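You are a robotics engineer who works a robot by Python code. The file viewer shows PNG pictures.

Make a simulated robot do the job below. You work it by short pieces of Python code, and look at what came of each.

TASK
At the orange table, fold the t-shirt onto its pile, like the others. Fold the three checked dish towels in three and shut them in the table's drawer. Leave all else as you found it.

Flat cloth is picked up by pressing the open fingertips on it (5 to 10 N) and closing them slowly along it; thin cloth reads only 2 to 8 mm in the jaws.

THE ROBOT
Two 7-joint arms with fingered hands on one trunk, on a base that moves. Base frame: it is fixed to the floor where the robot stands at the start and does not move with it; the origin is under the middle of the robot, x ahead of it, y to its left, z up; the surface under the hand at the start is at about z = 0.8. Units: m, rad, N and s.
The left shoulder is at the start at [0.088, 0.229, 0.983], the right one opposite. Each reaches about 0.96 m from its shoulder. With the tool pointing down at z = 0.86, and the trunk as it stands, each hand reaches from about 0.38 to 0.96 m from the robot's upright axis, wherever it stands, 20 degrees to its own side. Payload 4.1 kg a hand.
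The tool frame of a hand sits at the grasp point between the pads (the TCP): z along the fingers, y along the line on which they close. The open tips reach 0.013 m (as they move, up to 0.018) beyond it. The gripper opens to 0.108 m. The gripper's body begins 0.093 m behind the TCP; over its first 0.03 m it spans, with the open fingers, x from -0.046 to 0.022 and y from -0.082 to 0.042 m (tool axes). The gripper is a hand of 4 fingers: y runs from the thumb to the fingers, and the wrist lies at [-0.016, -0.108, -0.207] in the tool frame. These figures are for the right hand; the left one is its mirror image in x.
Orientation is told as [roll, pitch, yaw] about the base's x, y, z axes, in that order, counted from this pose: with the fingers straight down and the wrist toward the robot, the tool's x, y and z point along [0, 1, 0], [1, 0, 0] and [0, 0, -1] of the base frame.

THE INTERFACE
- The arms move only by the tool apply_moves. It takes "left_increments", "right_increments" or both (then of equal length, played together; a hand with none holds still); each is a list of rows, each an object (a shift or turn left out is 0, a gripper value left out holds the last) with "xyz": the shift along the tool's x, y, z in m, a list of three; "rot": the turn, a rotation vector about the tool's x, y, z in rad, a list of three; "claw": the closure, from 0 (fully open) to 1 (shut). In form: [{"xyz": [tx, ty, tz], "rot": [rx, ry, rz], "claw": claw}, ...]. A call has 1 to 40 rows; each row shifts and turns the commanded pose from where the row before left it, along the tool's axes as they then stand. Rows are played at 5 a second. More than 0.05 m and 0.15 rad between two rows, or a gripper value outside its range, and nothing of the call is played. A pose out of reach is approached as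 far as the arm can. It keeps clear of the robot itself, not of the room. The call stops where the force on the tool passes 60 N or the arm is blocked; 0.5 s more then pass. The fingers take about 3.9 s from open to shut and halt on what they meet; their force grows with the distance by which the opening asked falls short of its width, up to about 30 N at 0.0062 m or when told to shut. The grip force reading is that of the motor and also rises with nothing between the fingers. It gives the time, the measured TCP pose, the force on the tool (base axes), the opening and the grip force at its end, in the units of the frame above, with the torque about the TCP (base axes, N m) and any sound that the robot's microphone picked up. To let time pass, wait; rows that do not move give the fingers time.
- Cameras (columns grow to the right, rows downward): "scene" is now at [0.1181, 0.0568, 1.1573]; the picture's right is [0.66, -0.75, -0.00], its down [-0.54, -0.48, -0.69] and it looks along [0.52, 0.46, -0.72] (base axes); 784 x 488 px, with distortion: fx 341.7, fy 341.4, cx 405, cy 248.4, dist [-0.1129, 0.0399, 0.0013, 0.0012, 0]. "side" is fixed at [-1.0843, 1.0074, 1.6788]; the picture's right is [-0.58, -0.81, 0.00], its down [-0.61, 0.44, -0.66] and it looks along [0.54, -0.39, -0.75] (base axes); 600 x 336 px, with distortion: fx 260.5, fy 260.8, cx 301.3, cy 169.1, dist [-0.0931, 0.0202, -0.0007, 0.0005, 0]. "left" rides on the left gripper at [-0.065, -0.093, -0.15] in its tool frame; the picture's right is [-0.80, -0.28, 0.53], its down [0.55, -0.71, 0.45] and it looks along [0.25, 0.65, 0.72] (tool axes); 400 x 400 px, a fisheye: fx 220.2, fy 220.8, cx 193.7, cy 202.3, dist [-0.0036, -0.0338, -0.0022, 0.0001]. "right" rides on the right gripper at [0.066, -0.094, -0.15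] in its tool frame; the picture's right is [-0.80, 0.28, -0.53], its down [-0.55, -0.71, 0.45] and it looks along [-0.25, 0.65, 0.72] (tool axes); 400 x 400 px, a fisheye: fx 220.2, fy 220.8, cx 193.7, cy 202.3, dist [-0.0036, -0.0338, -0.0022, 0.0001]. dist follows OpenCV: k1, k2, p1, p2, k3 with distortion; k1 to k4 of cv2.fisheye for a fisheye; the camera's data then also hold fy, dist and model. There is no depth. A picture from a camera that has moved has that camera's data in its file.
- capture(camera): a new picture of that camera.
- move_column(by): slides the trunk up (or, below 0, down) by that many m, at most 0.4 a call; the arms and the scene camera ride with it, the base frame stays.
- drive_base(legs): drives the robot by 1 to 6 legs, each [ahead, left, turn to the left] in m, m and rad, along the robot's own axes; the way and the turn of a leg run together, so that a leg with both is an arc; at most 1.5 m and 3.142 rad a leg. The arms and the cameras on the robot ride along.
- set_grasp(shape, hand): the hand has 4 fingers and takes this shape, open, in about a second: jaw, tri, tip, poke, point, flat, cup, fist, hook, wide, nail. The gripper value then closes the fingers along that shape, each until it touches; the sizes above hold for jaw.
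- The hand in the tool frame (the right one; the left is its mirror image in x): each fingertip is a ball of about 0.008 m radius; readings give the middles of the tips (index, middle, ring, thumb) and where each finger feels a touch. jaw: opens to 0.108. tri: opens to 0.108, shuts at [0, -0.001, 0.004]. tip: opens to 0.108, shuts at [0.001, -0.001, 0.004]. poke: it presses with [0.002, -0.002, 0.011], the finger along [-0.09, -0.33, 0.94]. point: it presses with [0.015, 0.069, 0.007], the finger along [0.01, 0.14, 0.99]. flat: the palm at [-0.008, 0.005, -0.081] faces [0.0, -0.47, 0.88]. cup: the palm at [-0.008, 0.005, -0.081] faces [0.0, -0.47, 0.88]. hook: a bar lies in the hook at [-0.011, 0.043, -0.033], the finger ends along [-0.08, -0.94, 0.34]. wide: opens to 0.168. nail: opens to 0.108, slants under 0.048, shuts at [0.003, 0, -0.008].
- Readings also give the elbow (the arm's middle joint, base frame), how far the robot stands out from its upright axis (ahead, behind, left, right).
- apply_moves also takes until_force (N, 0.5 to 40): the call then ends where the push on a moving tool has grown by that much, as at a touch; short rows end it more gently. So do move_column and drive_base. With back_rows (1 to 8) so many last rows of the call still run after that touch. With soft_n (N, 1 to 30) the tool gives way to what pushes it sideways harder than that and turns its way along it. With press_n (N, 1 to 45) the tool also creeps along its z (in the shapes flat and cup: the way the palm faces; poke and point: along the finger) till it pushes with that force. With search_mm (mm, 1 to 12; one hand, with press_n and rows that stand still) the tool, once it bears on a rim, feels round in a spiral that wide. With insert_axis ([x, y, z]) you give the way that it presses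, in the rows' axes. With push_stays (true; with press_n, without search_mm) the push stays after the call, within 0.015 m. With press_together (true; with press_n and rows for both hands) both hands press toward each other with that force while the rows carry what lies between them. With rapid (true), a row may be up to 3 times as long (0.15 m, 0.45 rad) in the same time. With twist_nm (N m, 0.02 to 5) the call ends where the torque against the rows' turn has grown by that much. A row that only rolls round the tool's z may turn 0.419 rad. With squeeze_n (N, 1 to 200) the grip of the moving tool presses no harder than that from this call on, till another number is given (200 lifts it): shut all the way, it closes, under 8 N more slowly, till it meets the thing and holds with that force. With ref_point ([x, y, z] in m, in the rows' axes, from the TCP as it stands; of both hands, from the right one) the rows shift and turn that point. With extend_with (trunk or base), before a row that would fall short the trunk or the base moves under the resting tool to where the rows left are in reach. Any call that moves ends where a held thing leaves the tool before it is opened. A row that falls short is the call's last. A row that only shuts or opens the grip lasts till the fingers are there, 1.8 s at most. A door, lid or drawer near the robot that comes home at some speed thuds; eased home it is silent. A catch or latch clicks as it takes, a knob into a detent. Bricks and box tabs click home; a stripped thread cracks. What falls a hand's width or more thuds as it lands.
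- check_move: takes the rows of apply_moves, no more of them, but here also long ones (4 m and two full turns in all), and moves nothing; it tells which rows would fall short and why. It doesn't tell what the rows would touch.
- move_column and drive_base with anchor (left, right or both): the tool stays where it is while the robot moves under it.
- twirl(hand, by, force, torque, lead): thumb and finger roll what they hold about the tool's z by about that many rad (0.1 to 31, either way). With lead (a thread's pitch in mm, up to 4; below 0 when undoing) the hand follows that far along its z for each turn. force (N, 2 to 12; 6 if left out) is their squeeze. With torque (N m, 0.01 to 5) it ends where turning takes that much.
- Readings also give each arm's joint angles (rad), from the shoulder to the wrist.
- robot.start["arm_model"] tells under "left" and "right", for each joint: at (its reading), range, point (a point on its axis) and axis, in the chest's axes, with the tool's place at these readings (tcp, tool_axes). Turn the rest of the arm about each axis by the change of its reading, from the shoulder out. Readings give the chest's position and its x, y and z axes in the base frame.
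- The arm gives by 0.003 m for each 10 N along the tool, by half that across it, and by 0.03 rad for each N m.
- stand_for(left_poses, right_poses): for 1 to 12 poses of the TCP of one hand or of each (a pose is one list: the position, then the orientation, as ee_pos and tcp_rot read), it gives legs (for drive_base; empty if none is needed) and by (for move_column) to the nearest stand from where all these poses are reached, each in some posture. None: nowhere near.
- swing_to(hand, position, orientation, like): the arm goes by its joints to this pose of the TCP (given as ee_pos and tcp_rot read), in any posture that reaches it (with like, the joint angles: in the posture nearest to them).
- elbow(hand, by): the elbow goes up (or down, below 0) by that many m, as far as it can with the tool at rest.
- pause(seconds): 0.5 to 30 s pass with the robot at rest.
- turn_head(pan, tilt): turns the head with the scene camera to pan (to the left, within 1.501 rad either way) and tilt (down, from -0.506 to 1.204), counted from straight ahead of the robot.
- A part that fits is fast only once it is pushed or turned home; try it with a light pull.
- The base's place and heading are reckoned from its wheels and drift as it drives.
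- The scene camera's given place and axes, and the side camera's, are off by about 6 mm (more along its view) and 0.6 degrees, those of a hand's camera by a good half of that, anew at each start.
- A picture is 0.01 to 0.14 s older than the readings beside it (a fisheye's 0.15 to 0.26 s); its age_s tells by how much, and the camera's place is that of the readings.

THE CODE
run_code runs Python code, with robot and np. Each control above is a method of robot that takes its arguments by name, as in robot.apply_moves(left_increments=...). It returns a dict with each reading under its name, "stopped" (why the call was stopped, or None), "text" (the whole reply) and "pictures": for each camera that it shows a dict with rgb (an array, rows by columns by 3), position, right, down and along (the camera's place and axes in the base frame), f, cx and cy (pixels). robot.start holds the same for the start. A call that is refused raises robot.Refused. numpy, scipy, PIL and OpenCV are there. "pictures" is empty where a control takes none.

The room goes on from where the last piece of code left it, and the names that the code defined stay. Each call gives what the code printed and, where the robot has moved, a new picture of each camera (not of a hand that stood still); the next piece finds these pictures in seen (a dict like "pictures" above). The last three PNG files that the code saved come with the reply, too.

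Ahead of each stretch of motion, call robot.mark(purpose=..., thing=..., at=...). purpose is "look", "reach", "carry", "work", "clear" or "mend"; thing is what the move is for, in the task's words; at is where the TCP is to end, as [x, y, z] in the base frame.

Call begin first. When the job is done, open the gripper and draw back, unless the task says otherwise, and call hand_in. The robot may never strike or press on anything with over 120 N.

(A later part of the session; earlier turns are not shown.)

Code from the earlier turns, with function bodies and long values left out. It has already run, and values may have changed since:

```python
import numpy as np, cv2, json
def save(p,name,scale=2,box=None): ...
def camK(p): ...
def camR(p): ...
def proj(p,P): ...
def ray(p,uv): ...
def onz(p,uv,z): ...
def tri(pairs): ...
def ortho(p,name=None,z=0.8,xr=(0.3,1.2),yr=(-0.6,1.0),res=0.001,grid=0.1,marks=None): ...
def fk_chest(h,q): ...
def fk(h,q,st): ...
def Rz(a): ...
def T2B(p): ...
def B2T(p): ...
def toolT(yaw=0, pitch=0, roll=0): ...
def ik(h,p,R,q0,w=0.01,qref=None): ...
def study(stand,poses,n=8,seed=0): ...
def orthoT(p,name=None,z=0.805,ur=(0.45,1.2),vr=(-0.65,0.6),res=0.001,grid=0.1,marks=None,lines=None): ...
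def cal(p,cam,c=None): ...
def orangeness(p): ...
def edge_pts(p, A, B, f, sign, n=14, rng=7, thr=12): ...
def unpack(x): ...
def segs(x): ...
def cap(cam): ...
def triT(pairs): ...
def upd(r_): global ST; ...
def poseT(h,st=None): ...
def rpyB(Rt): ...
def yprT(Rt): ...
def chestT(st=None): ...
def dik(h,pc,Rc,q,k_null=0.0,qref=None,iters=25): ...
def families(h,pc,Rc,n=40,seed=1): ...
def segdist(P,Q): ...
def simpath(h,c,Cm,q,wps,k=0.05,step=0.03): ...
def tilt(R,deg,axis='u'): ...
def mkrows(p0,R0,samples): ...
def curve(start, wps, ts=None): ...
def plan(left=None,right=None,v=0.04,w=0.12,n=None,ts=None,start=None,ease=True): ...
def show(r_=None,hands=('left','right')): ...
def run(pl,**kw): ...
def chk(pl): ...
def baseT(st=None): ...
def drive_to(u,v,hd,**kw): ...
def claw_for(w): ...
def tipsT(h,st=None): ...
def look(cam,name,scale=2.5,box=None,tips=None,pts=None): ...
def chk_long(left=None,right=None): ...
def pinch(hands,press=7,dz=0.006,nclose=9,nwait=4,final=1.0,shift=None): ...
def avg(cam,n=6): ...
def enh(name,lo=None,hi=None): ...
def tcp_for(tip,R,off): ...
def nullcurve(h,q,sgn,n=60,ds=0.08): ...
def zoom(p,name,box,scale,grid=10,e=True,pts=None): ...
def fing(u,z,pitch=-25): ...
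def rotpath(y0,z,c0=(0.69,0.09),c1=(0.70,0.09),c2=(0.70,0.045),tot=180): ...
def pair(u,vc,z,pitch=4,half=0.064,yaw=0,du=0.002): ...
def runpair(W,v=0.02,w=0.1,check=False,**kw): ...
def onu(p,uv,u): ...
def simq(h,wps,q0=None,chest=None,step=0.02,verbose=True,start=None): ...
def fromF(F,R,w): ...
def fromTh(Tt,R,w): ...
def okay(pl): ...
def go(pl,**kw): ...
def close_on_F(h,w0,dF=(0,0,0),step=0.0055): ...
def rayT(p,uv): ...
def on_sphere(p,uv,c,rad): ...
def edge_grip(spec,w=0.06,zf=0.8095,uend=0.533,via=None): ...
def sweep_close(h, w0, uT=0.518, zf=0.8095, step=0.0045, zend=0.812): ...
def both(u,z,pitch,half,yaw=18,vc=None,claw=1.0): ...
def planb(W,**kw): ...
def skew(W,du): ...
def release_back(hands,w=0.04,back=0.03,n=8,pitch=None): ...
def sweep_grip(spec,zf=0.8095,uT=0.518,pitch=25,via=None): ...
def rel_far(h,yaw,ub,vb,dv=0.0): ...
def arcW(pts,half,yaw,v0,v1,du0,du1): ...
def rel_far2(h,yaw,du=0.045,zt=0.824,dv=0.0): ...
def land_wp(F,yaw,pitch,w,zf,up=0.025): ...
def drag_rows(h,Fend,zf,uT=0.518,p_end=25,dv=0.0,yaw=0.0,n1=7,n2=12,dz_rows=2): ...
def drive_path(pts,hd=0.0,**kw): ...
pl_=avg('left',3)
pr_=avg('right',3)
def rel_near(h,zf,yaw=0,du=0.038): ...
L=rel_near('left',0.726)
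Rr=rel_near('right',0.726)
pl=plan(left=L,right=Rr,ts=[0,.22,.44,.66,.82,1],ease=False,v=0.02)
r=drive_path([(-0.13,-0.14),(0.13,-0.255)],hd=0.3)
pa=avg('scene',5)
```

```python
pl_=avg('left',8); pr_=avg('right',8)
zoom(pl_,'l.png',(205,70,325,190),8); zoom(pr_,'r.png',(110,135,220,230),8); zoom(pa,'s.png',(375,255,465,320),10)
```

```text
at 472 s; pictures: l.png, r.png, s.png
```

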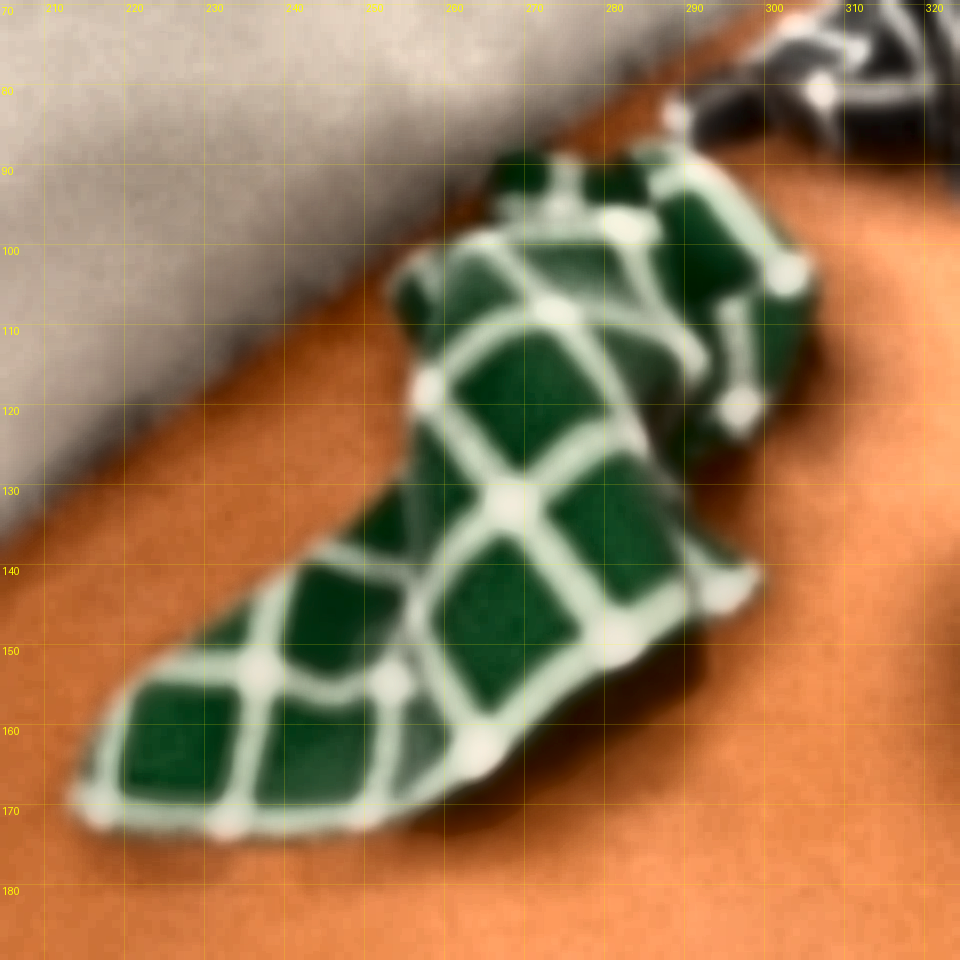

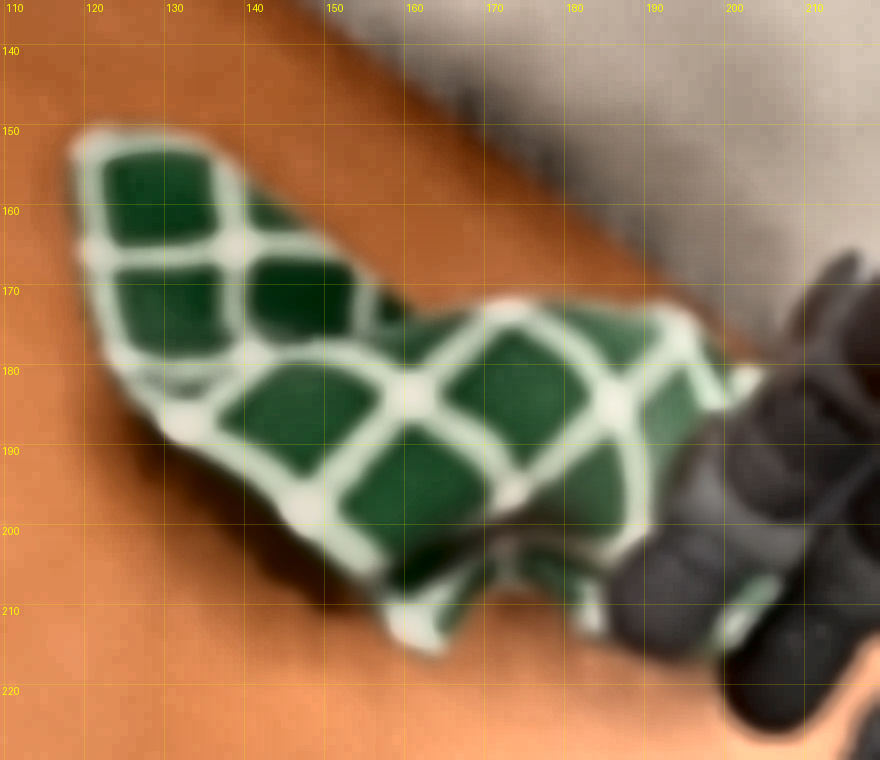

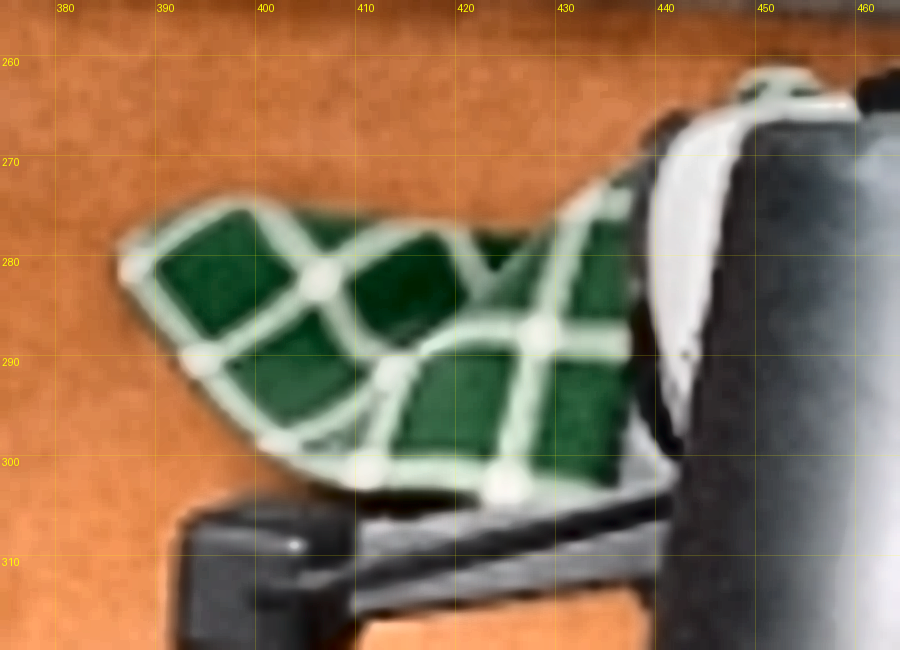

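```python
P=[]
for a,b,c in [((217,170),(120.5,152),(388,281)),((233,172),(121,165.5),(394.5,290.5)),((250,171),(124.5,179),(402,299)),((264,163),(133,187),(411,301.5)),((281,150),(147.5,198),(425,303)),((290,147),(156,206),None),((295,143),(162,213),None),((298.5,141),(164,216),None),
              ((268,132),(161,184),(428.5,288)),((236.5,153.5),(139,164.5),(406.5,282.5)),((273.5,108),(186,184.5),None),((258,118),(173,173),(432,275))]:
    X,e=triT([(pl_,a),(pr_,b)]+([(pa,c)] if c else [])); print(np.round(X,3),e, np.round(np.linalg.norm(X-P[-1]),3) if P else ''); P.append(X)
```

```text
[ 0.96  -0.061  0.823] [0.0004 0.0004 0.0006] 
[ 0.935 -0.083  0.814] [0.0001 0.0006 0.0006] 0.034
[ 0.909 -0.108  0.813] [0.0004 0.0004 0.0004] 0.036
[ 0.89  -0.134  0.826] [0.0001 0.0003 0.0002] 0.035
[ 0.881 -0.169  0.835] [0.0003 0.0003 0.0005] 0.037
[ 0.889 -0.191  0.822] [0.0018 0.0018] 0.027
[ 0.903 -0.21   0.807] [0.0001 0.0001] 0.028
[ 0.898 -0.216  0.809] [0.0007 0.0007] 0.008
[ 0.914 -0.173  0.855] [0.0004 0.0007 0.0004] 0.065
[ 0.959 -0.111  0.826] [0.0004 0.0004 0.0002] 0.082
[ 0.937 -0.213  0.873] [0.0003 0.0003] 0.114
[ 0.944 -0.179  0.872] [0.0005 0.0009 0.0014] 0.035
at 472 s; pictures: none, as the robot has not moved
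```

```python
RL=toolT(-42,-3); RRr=toolT(0,0)
L=[(fromF([0.95,-0.088,0.862],RL,0.104),RL,claw_for(0.104))]
Rr=[([0.80,-0.225,0.885],RRr,claw_for(0.104))]
simq('left',L); simq('right',Rr)
robot.mark(purpose='reach',thing='green checked dish towel',at=list(T2B(L[-1][0])))
r=go(plan(left=L,right=Rr,v=0.035)); show(r)
pl_=avg('left',6); pr_=avg('right',6); pa=avg('scene',4)
zoom(pl_,'l.png',(150,70,390,310),4); zoom(pr_,'r.png',(40,80,260,300),4.5)
```

```text
left [ 0.906 -0.048  0.869] err 0.000 q [ 1.55  0.81 -1.87  1.38  1.81 -0.45  0.04] elb [0.57 0.16 1.24] max elb v(u>.25) 0.29
right [ 0.8   -0.225  0.885] err 0.000 q [ 0.99  0.41 -1.06  1.76  0.44 -1.61  1.33] elb [ 0.56 -0.54  1.01] max elb v(u>.25) -0.54
t 474.0 stopped: None
  left [ 0.9055 -0.0483  0.8702] [-41.9  -2.9  -0. ] w 0.1044 gf 0.1 F [-1.8, 0.6, -0.5] elb [0.56 0.15 1.25] q [ 1.58  0.8  -1.93  1.38  1.87 -0.41  0.02]
  right [ 0.7993 -0.2252  0.8861] [-0.1  0.3 -0.2] w 0.1036 gf 0.0 F [0.0, 1.8, -0.9] elb [ 0.56 -0.55  1.02] q [ 1.    0.43 -1.09  1.77  0.45 -1.6   1.36]
    left joints allow a turn about the tool's z of : [0.698, 0.0]
    right joints allow a turn about the tool's z of : [1.745, -2.793]
at 474 s; pictures: scene, right, left, side, l.png, r.png
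```

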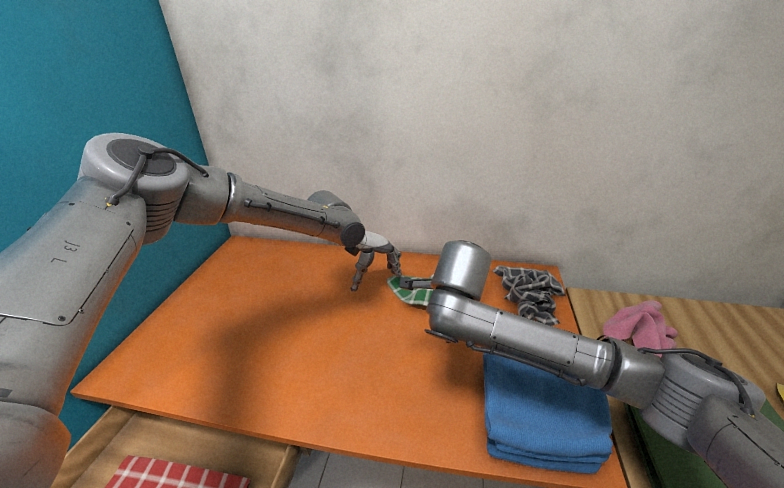

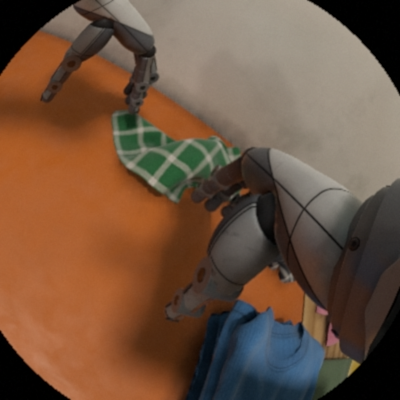

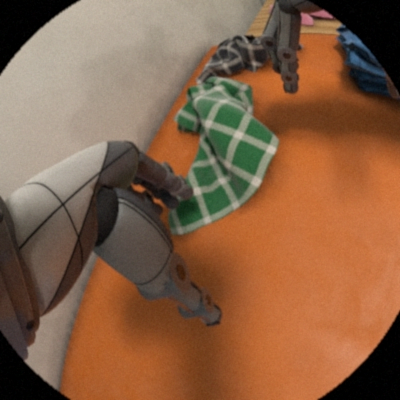

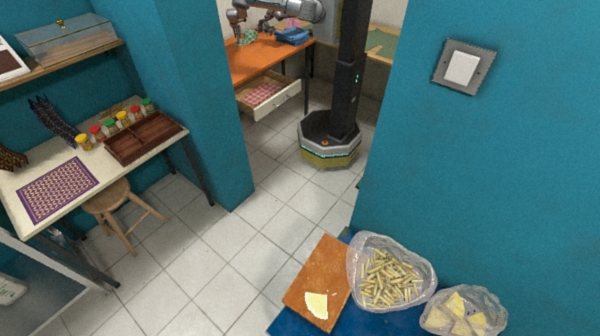

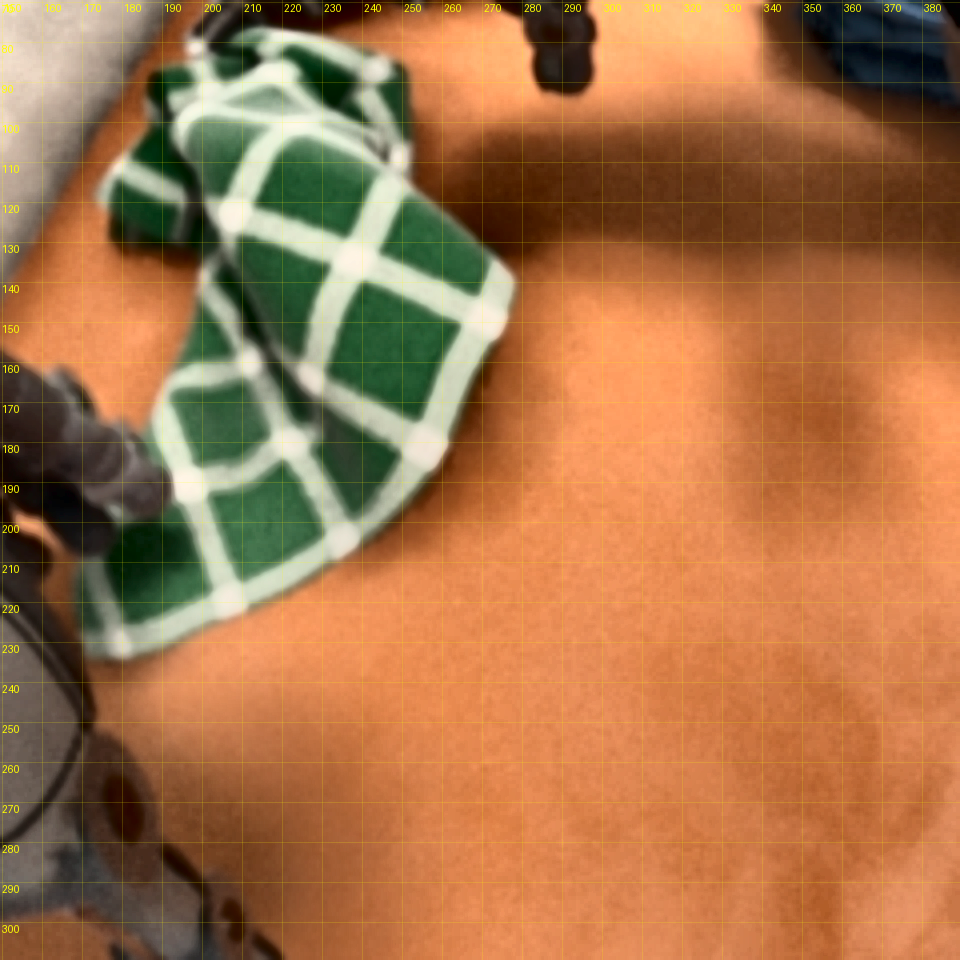

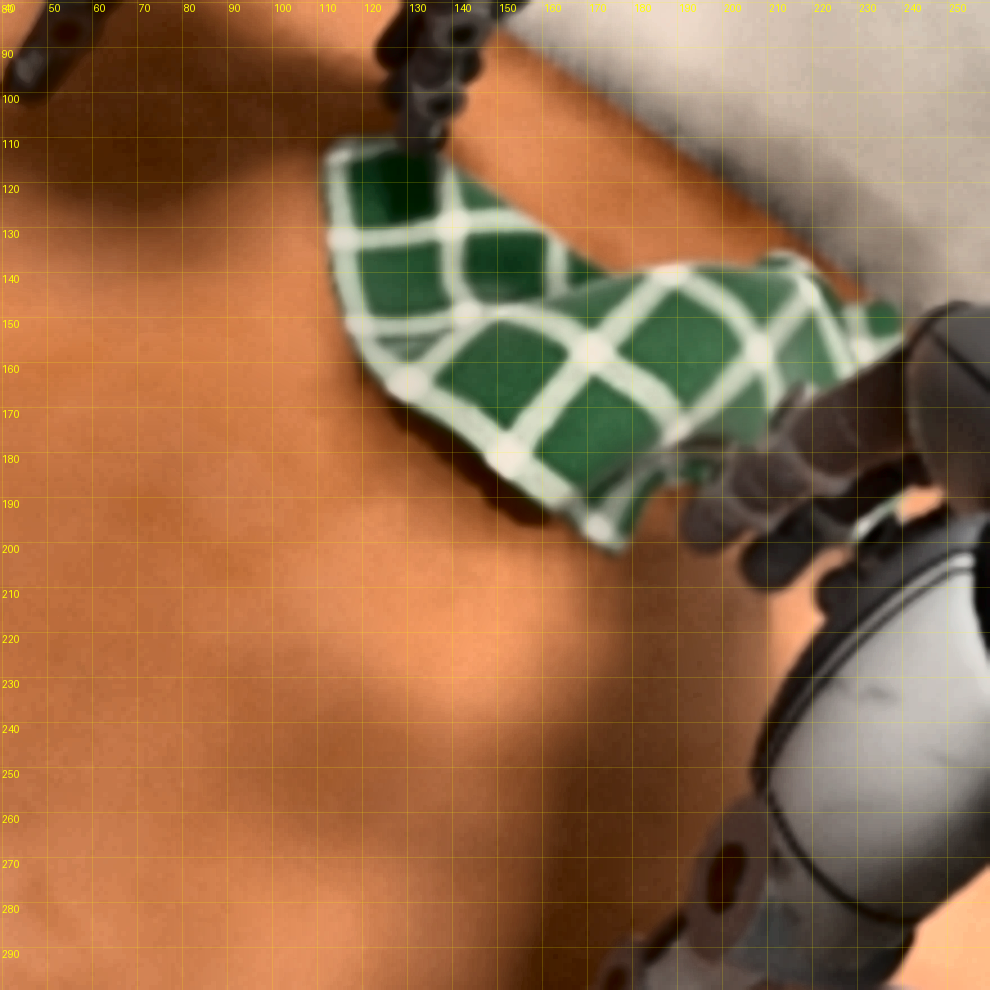

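```python
def wpF(u,v,z,yaw,pitch=-3,w=0.104):
    R=toolT(yaw,pitch); return (fromF([u,v,z],R,w),R,claw_for(w))
robot.mark(purpose='reach',thing='green checked dish towel',at=list(T2B(wpF(0.961,-0.099,0.809,-42)[0])))
r=go(plan(left=[wpF(0.96,-0.097,0.83,-42),wpF(0.961,-0.099,0.8088,-42)],v=0.012)); show(r,['left']); print(tipsT('left'))
robot.mark(purpose='work',thing='green checked dish towel',at=list(T2B(wpF(0.925,-0.025,0.809,-8)[0])))
r=go(plan(left=[wpF(0.945,-0.06,0.8088,-26),wpF(0.925,-0.025,0.8088,-8)],v=0.014)); show(r,['left']); print(tipsT('left'))
pl_=avg('left',6); pr_=avg('right',6); pa=avg('scene',4)
zoom(pl_,'l.png',(150,70,390,310),4); zoom(pr_,'r.png',(40,80,260,300),4.5)
```

```text
t 475.9 stopped: None
  left [ 0.9179 -0.0596  0.8173] [-41.8  -2.5   0.1] w 0.1042 gf 0.1 F [-0.7, 0.4, 4.1] elb [0.57 0.13 1.2 ] q [ 1.48  0.71 -1.88  1.24  1.85 -0.39 -0.03]
    left joints allow a turn about the tool's z of : [0.524, 0.0]
[[ 0.9568 -0.1058  0.8096]
 [ 0.9687 -0.0924  0.8113]
 [ 0.9814 -0.0786  0.8136]
 [ 0.8793 -0.0141  0.8169]]
t 477.7 stopped: None
  left [ 0.8672 -0.0172  0.8173] [-8.3 -2.6  0.4] w 0.104 gf 0.1 F [1.9, -0.8, 4.6] elb [0.54 0.2  1.21] q [ 1.42  0.89 -1.94  1.61  0.77 -0.59  1.44]
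    left joints allow a turn about the tool's z of : [0.349, -2.094]
[[ 0.9252 -0.0342  0.8095]
 [ 0.9264 -0.0158  0.8111]
 [ 0.9306  0.0019  0.8137]
 [ 0.81   -0.0006  0.817 ]]
at 478 s; pictures: scene, left, side, l.png, r.png
```

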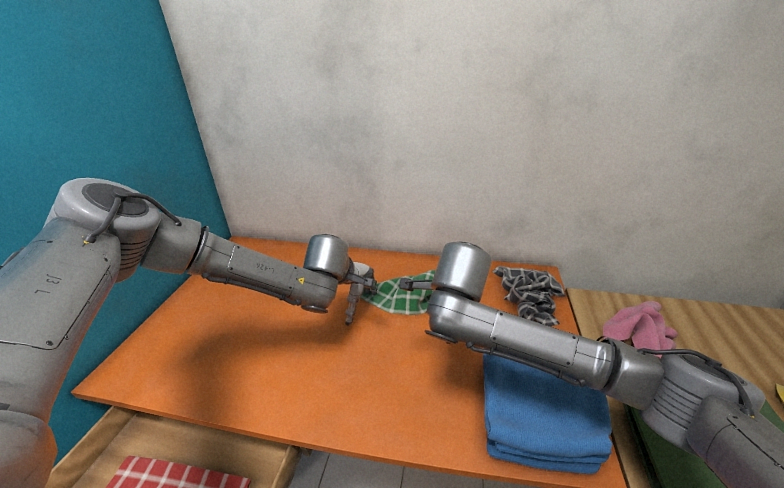

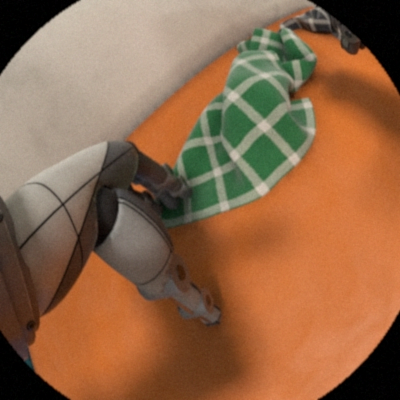

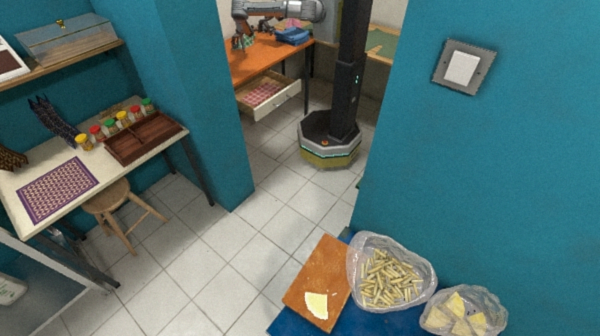

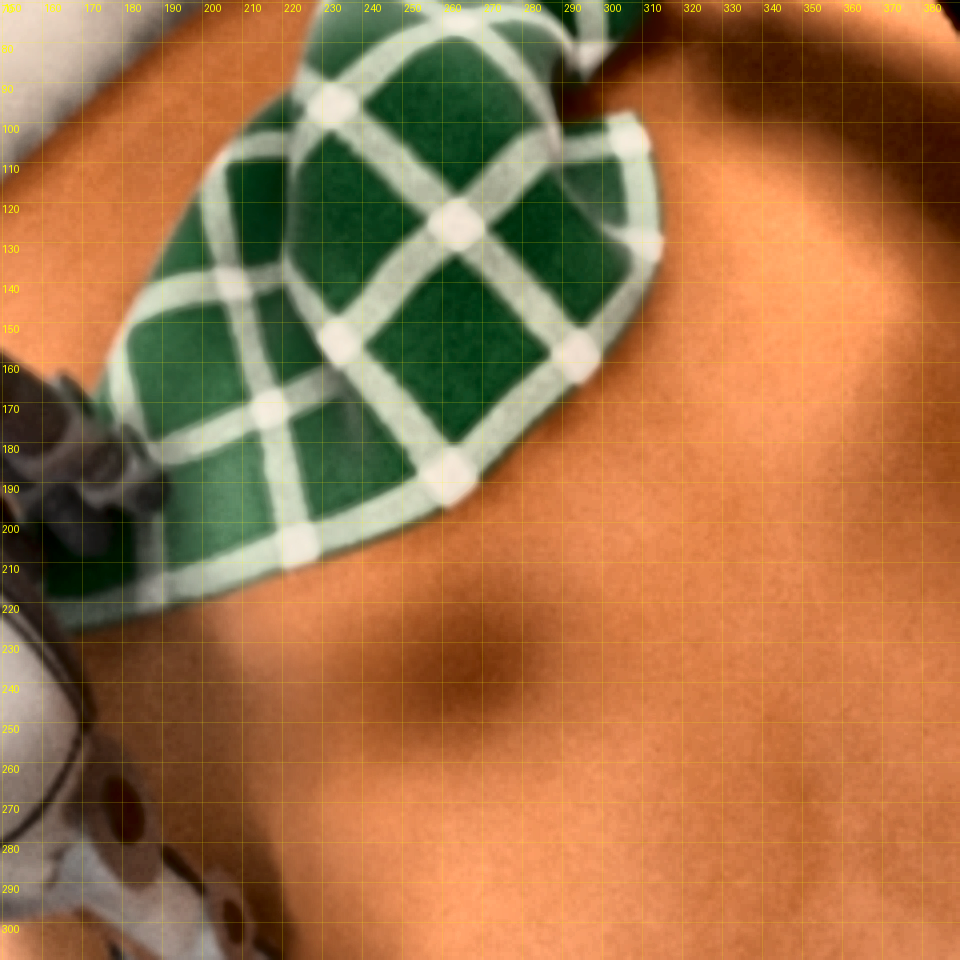

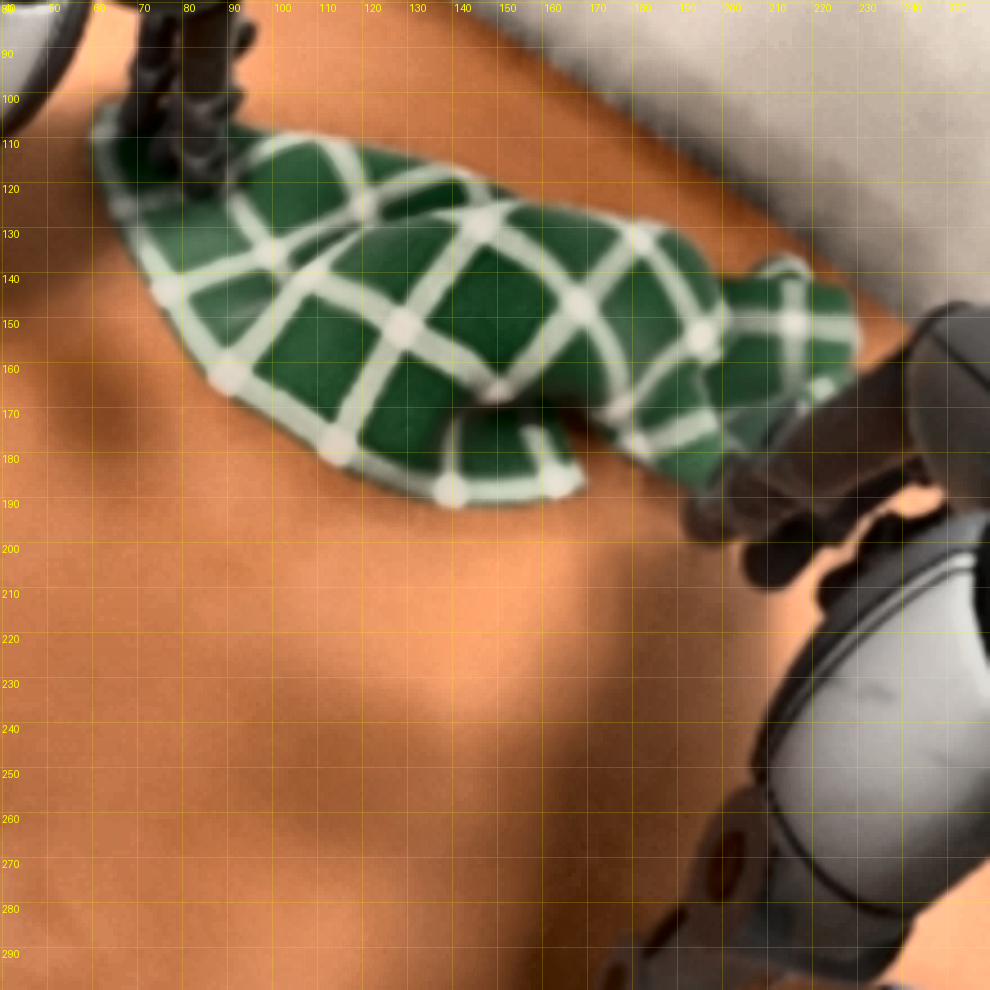

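```python
P=[]
for a,b in [((187,217),(66,125)),((224,205),(77,144)),((261,188),(90,163)),((294,158),(115,178)),((311,130),(140,188)),((307,104),(163,186)),((307,98),(169,186)),((288,106),(158,175)),((284,105),(150,167)),((263,126),(129,152)),((265,76),(168,147)),((232,96),(146,129))]:
    X,e=triT([(pl_,a),(pr_,b)]); print(np.round(X,3),e, np.round(np.linalg.norm(X-P[-1]),3) if P else ''); P.append(X)
```

```text
[ 0.894 -0.022  0.816] [0.001 0.001] 
[ 0.883 -0.055  0.81 ] [0.0005 0.0005] 0.035
[ 0.87  -0.088  0.81 ] [0.0011 0.0011] 0.036
[ 0.87  -0.128  0.812] [0.0001 0.0001] 0.039
[ 0.88  -0.162  0.811] [0.0002 0.0002] 0.036
[ 0.907 -0.188  0.81 ] [0. 0.] 0.037
[ 0.913 -0.195  0.81 ] [0.0001 0.0001] 0.01
[ 0.922 -0.174  0.808] [0.0011 0.0011] 0.024
[ 0.905 -0.157  0.831] [0.0013 0.0013] 0.033
[ 0.897 -0.124  0.838] [0. 0.] 0.035
[ 0.925 -0.162  0.857] [0.0006 0.0006] 0.051
[ 0.928 -0.124  0.859] [0.0001 0.0001] 0.038
at 478 s; pictures: none, as the robot has not moved
```

```python
Rr=[wpF(0.885,-0.192,0.84,28),wpF(0.896,-0.178,0.82,38),wpF(0.9045,-0.1705,0.8088,40)]
robot.mark(purpose='reach',thing='green checked dish towel',at=list(T2B(Rr[-1][0])))
r=go(plan(right=Rr,v=0.018,ts=[0,0.55,0.8,1])); show(r,['right']); print(tipsT('right'))
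pl_=avg('left',4); pr_=avg('right',4)
zoom(pl_,'l.png',(200,30,380,210),5); zoom(pr_,'r.png',(80,120,260,300),5)
```

```text
t 480.2 stopped: None
  right [ 0.8588 -0.2078  0.8171] [40.  -3.   0.3] w 0.104 gf 0.0 F [-0.2, -0.8, 1.8] elb [ 0.57 -0.54  1.05] q [ 1.08  0.44 -1.16  1.4   0.87 -0.98  0.54]
    right joints allow a turn about the tool's z of : [1.396, -1.047]
[[ 0.8986 -0.1629  0.8101]
 [ 0.9098 -0.1773  0.8104]
 [ 0.922  -0.1907  0.8133]
 [ 0.8186 -0.2515  0.8184]]
at 480 s; pictures: scene, right, side, l.png, r.png
```

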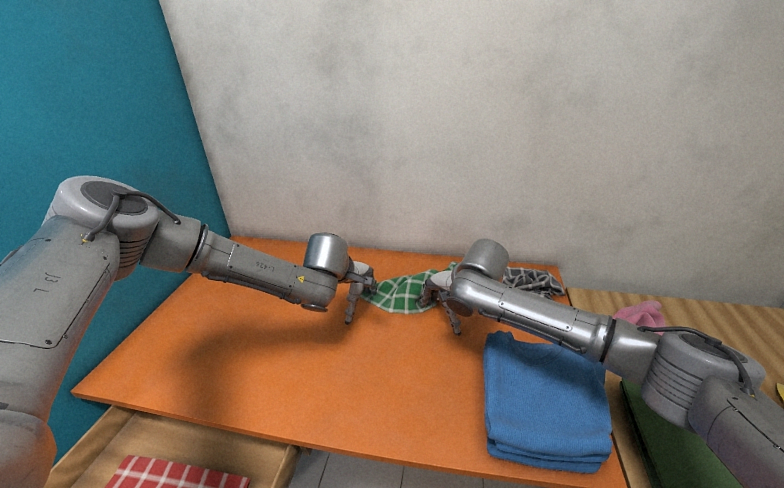

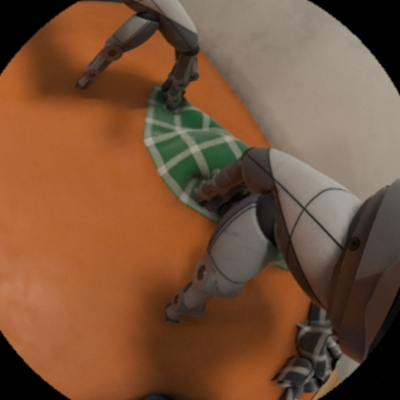

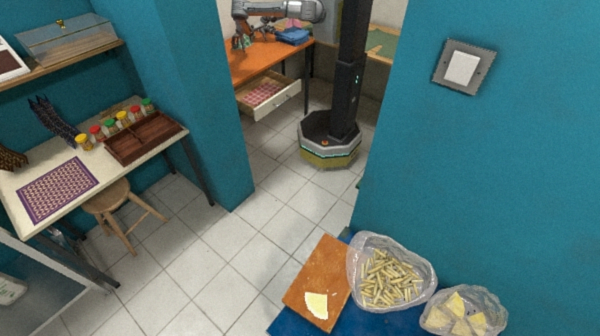

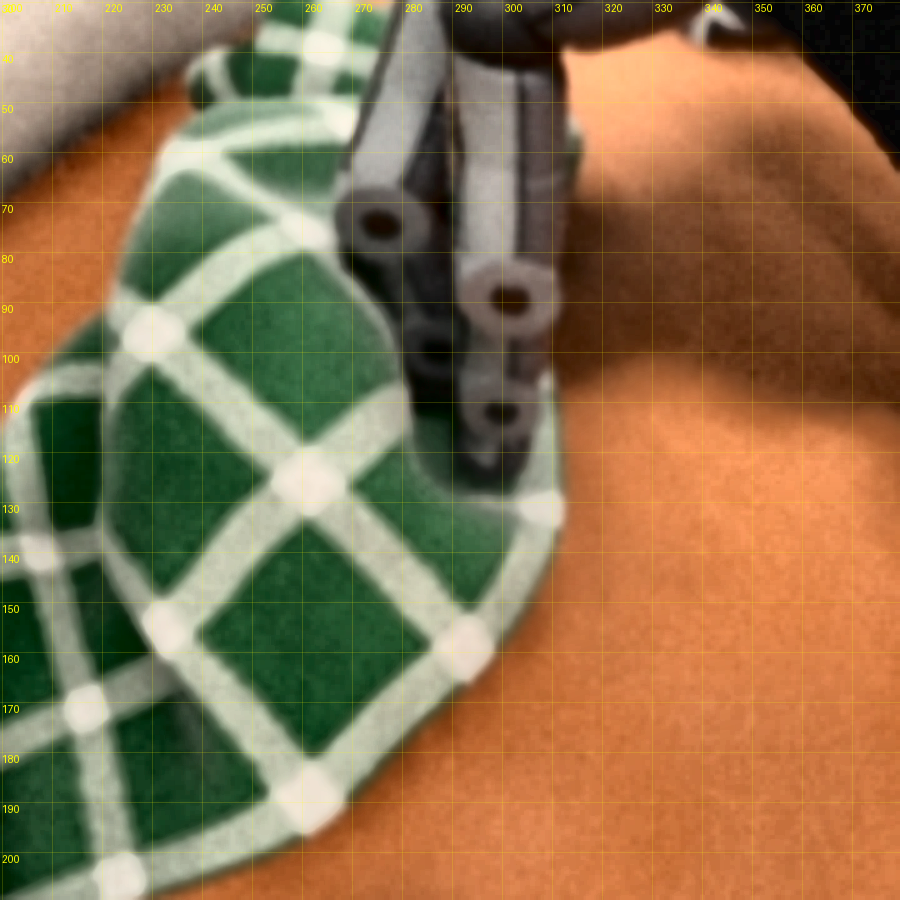

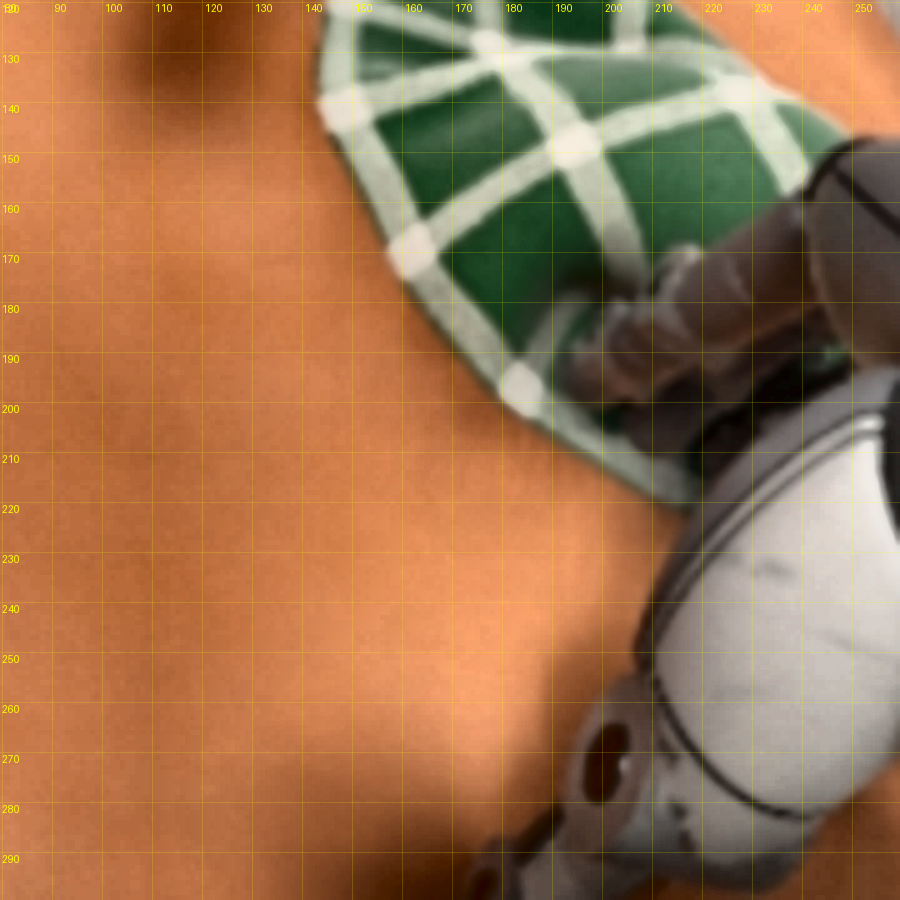

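```python
L=[wpF(0.89,-0.022,0.8088,-4),wpF(0.82,-0.02,0.8088,0),wpF(0.76,-0.02,0.8088,0)]
Rr=[wpF(0.86,-0.19,0.8082,20),wpF(0.80,-0.198,0.8082,5),wpF(0.742,-0.198,0.8082,0)]
robot.mark(purpose='work',thing='green checked dish towel',at=list(T2B(L[-1][0])))
r=go(plan(left=L,right=Rr,v=0.016,ts=[0,0.33,0.68,1])); show(r); print(tipsT('left')[:2],tipsT('right')[:2])
pl_=avg('left',4); pr_=avg('right',4); pa=avg('scene',4)
orthoT(pa,'o.png',z=0.805,ur=(0.6,1.2),vr=(-0.45,0.1),res=0.0006,grid=0.05)
```

```text
t 484.3 stopped: None
  left [ 0.701  -0.0199  0.8177] [-0.3 -2.8 -0.3] w 0.1046 gf 0.0 F [0.9, 1.7, 5.2] elb [0.48 0.27 1.2 ] q [ 1.3   1.11 -1.91  2.16  0.4  -0.99  1.85]
  right [ 0.6829 -0.1981  0.8161] [ 0.2 -2.5 -0.1] w 0.1042 gf 0.0 F [2.3, 1.3, 3.4] elb [ 0.51 -0.54  0.95] q [ 0.83  0.35 -1.21  1.94  0.29 -1.73  1.5 ]
    left joints allow a turn about the tool's z of : [6.283, -0.698]
    right joints allow a turn about the tool's z of : [0.873, -4.538]
[[ 0.7607 -0.0287  0.8098]
 [ 0.761  -0.0107  0.8107]] [[ 0.7422 -0.1891  0.8095]
 [ 0.7425 -0.2079  0.809 ]]
at 484 s; pictures: scene, right, left, side, o.png
```

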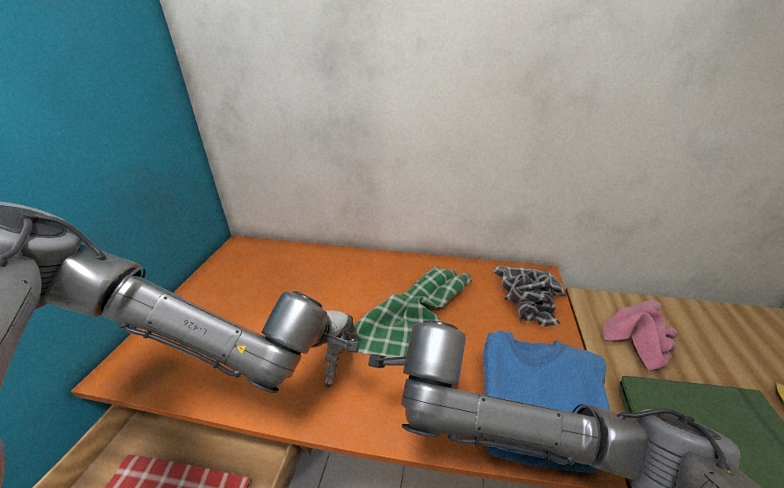

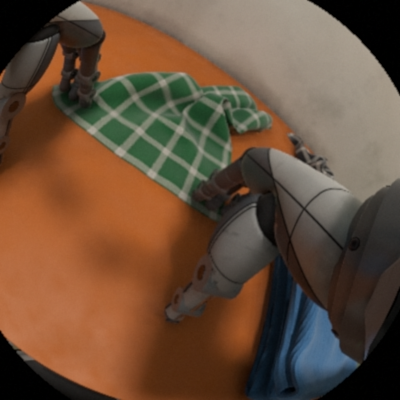

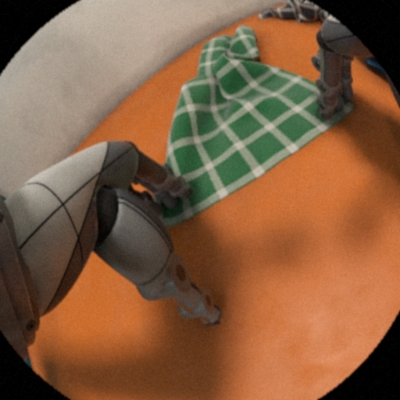

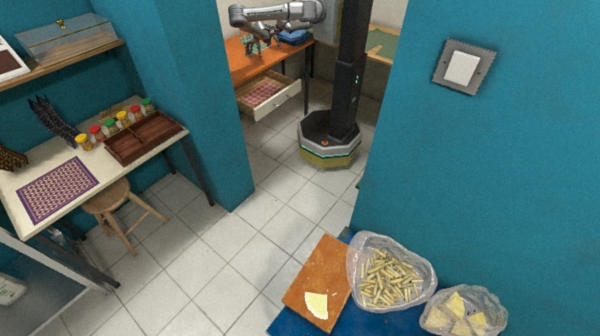

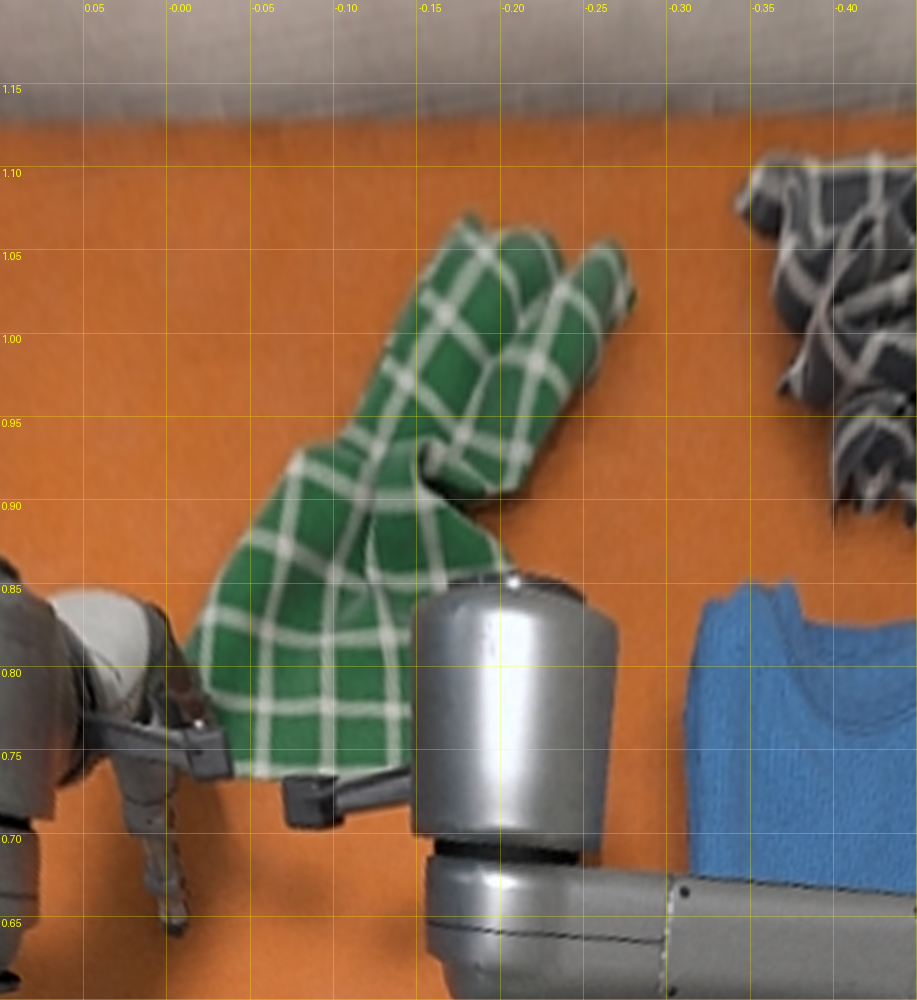

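```python
im1=orthoT(pl_,'l.png',z=0.804,ur=(0.68,0.9),vr=(-0.28,0.06),res=0.0004,grid=0.02)
im2=orthoT(pr_,'r.png',z=0.804,ur=(0.68,0.9),vr=(-0.28,0.06),res=0.0004,grid=0.02)
```

```text
at 484 s; pictures: l.png, r.png
```

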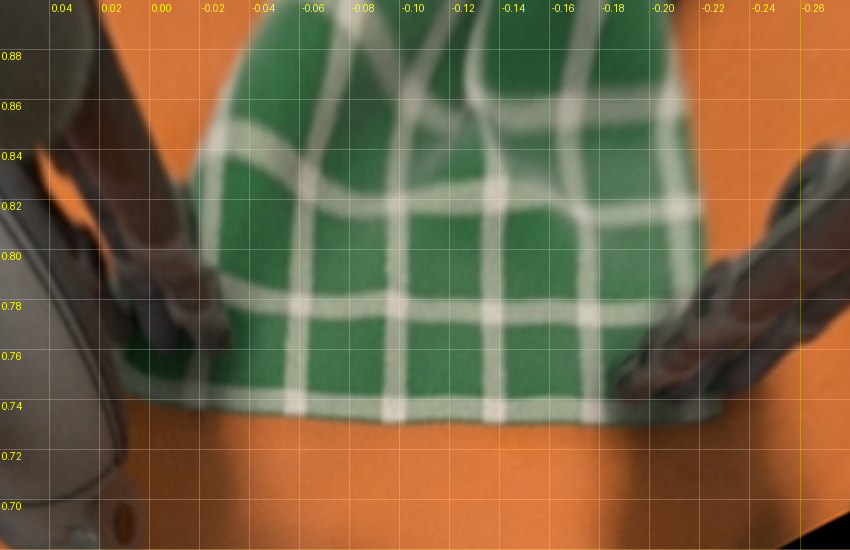

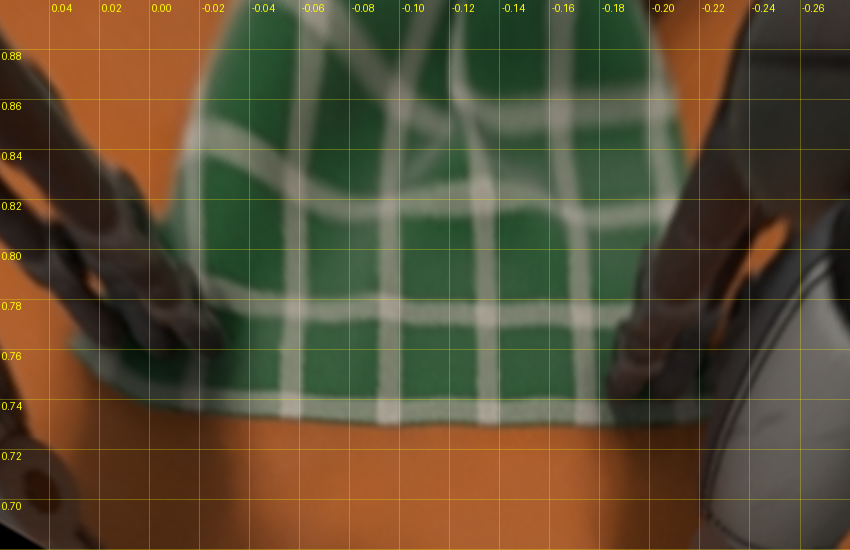

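```python
L=[wpF(0.762,-0.0195,0.818,0),wpF(0.773,-0.018,0.818,0),wpF(0.774,-0.018,0.8088,0)]
Rr=[wpF(0.746,-0.198,0.818,0),wpF(0.769,-0.196,0.818,0),wpF(0.772,-0.196,0.8084,0)]
robot.mark(purpose='reach',thing='green checked dish towel',at=list(T2B(L[-1][0])))
r=go(plan(left=L,right=Rr,v=0.012,ts=[0,0.3,0.7,1])); show(r)
robot.mark(purpose='work',thing='green checked dish towel',at=list(T2B([0.62,-0.02,0.817])))
r=drive_to(0.036,-0.25,baseT()[1]); show(r); print(baseT()); print(tipsT('left')[:2],tipsT('right')[:2])
pl_=avg('left',4); pr_=avg('right',4); pa=avg('scene',4)
orthoT(pa,'o.png',z=0.803,ur=(0.48,1.15),vr=(-0.45,0.1),res=0.0006,grid=0.05)
orthoT(pl_,'l.png',z=0.803,ur=(0.5,0.8),vr=(-0.28,0.06),res=0.0004,grid=0.02)
```

```text
t 486.4 stopped: None
  left [ 0.7143 -0.0181  0.8172] [ 0.3 -2.9  0.2] w 0.1032 gf 0.1 F [-0.5, -0.6, 9.4] elb [0.49 0.26 1.2 ] q [ 1.3   1.09 -1.9   2.12  0.43 -0.98  1.83]
  right [ 0.7119 -0.1964  0.8162] [-0.1 -3.1 -0. ] w 0.1036 gf 0.0 F [-1.0, 0.3, 5.8] elb [ 0.52 -0.53  0.97] q [ 0.86  0.35 -1.18  1.86  0.33 -1.67  1.46]
    left joints allow a turn about the tool's z of : [5.236, -0.698]
    right joints allow a turn about the tool's z of : [0.524, -4.363]
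t 488.2 stopped: None
  left [ 0.6208 -0.0216  0.8173] [ 0.3 -2.7  0.2] w 0.102 gf 0.0 F [-1.9, -0.9, 9.5] elb [0.39 0.26 1.2 ] q [ 1.3   1.09 -1.9   2.12  0.43 -0.98  1.83]
  right [ 0.6184 -0.1993  0.8161] [-0.1 -2.9  0. ] w 0.1032 gf 0.1 F [0.2, -0.1, 5.9] elb [ 0.43 -0.54  0.97] q [ 0.86  0.35 -1.19  1.85  0.33 -1.67  1.46]
(array([ 0.0343, -0.2472]), np.float64(1.3481705466209337))
[[ 0.6797 -0.031   0.8102]
 [ 0.6775 -0.0127  0.8098]] [[ 0.6777 -0.1906  0.8091]
 [ 0.6768 -0.2094  0.8085]]
at 488 s; pictures: scene, right, left, side, o.png, l.png
```

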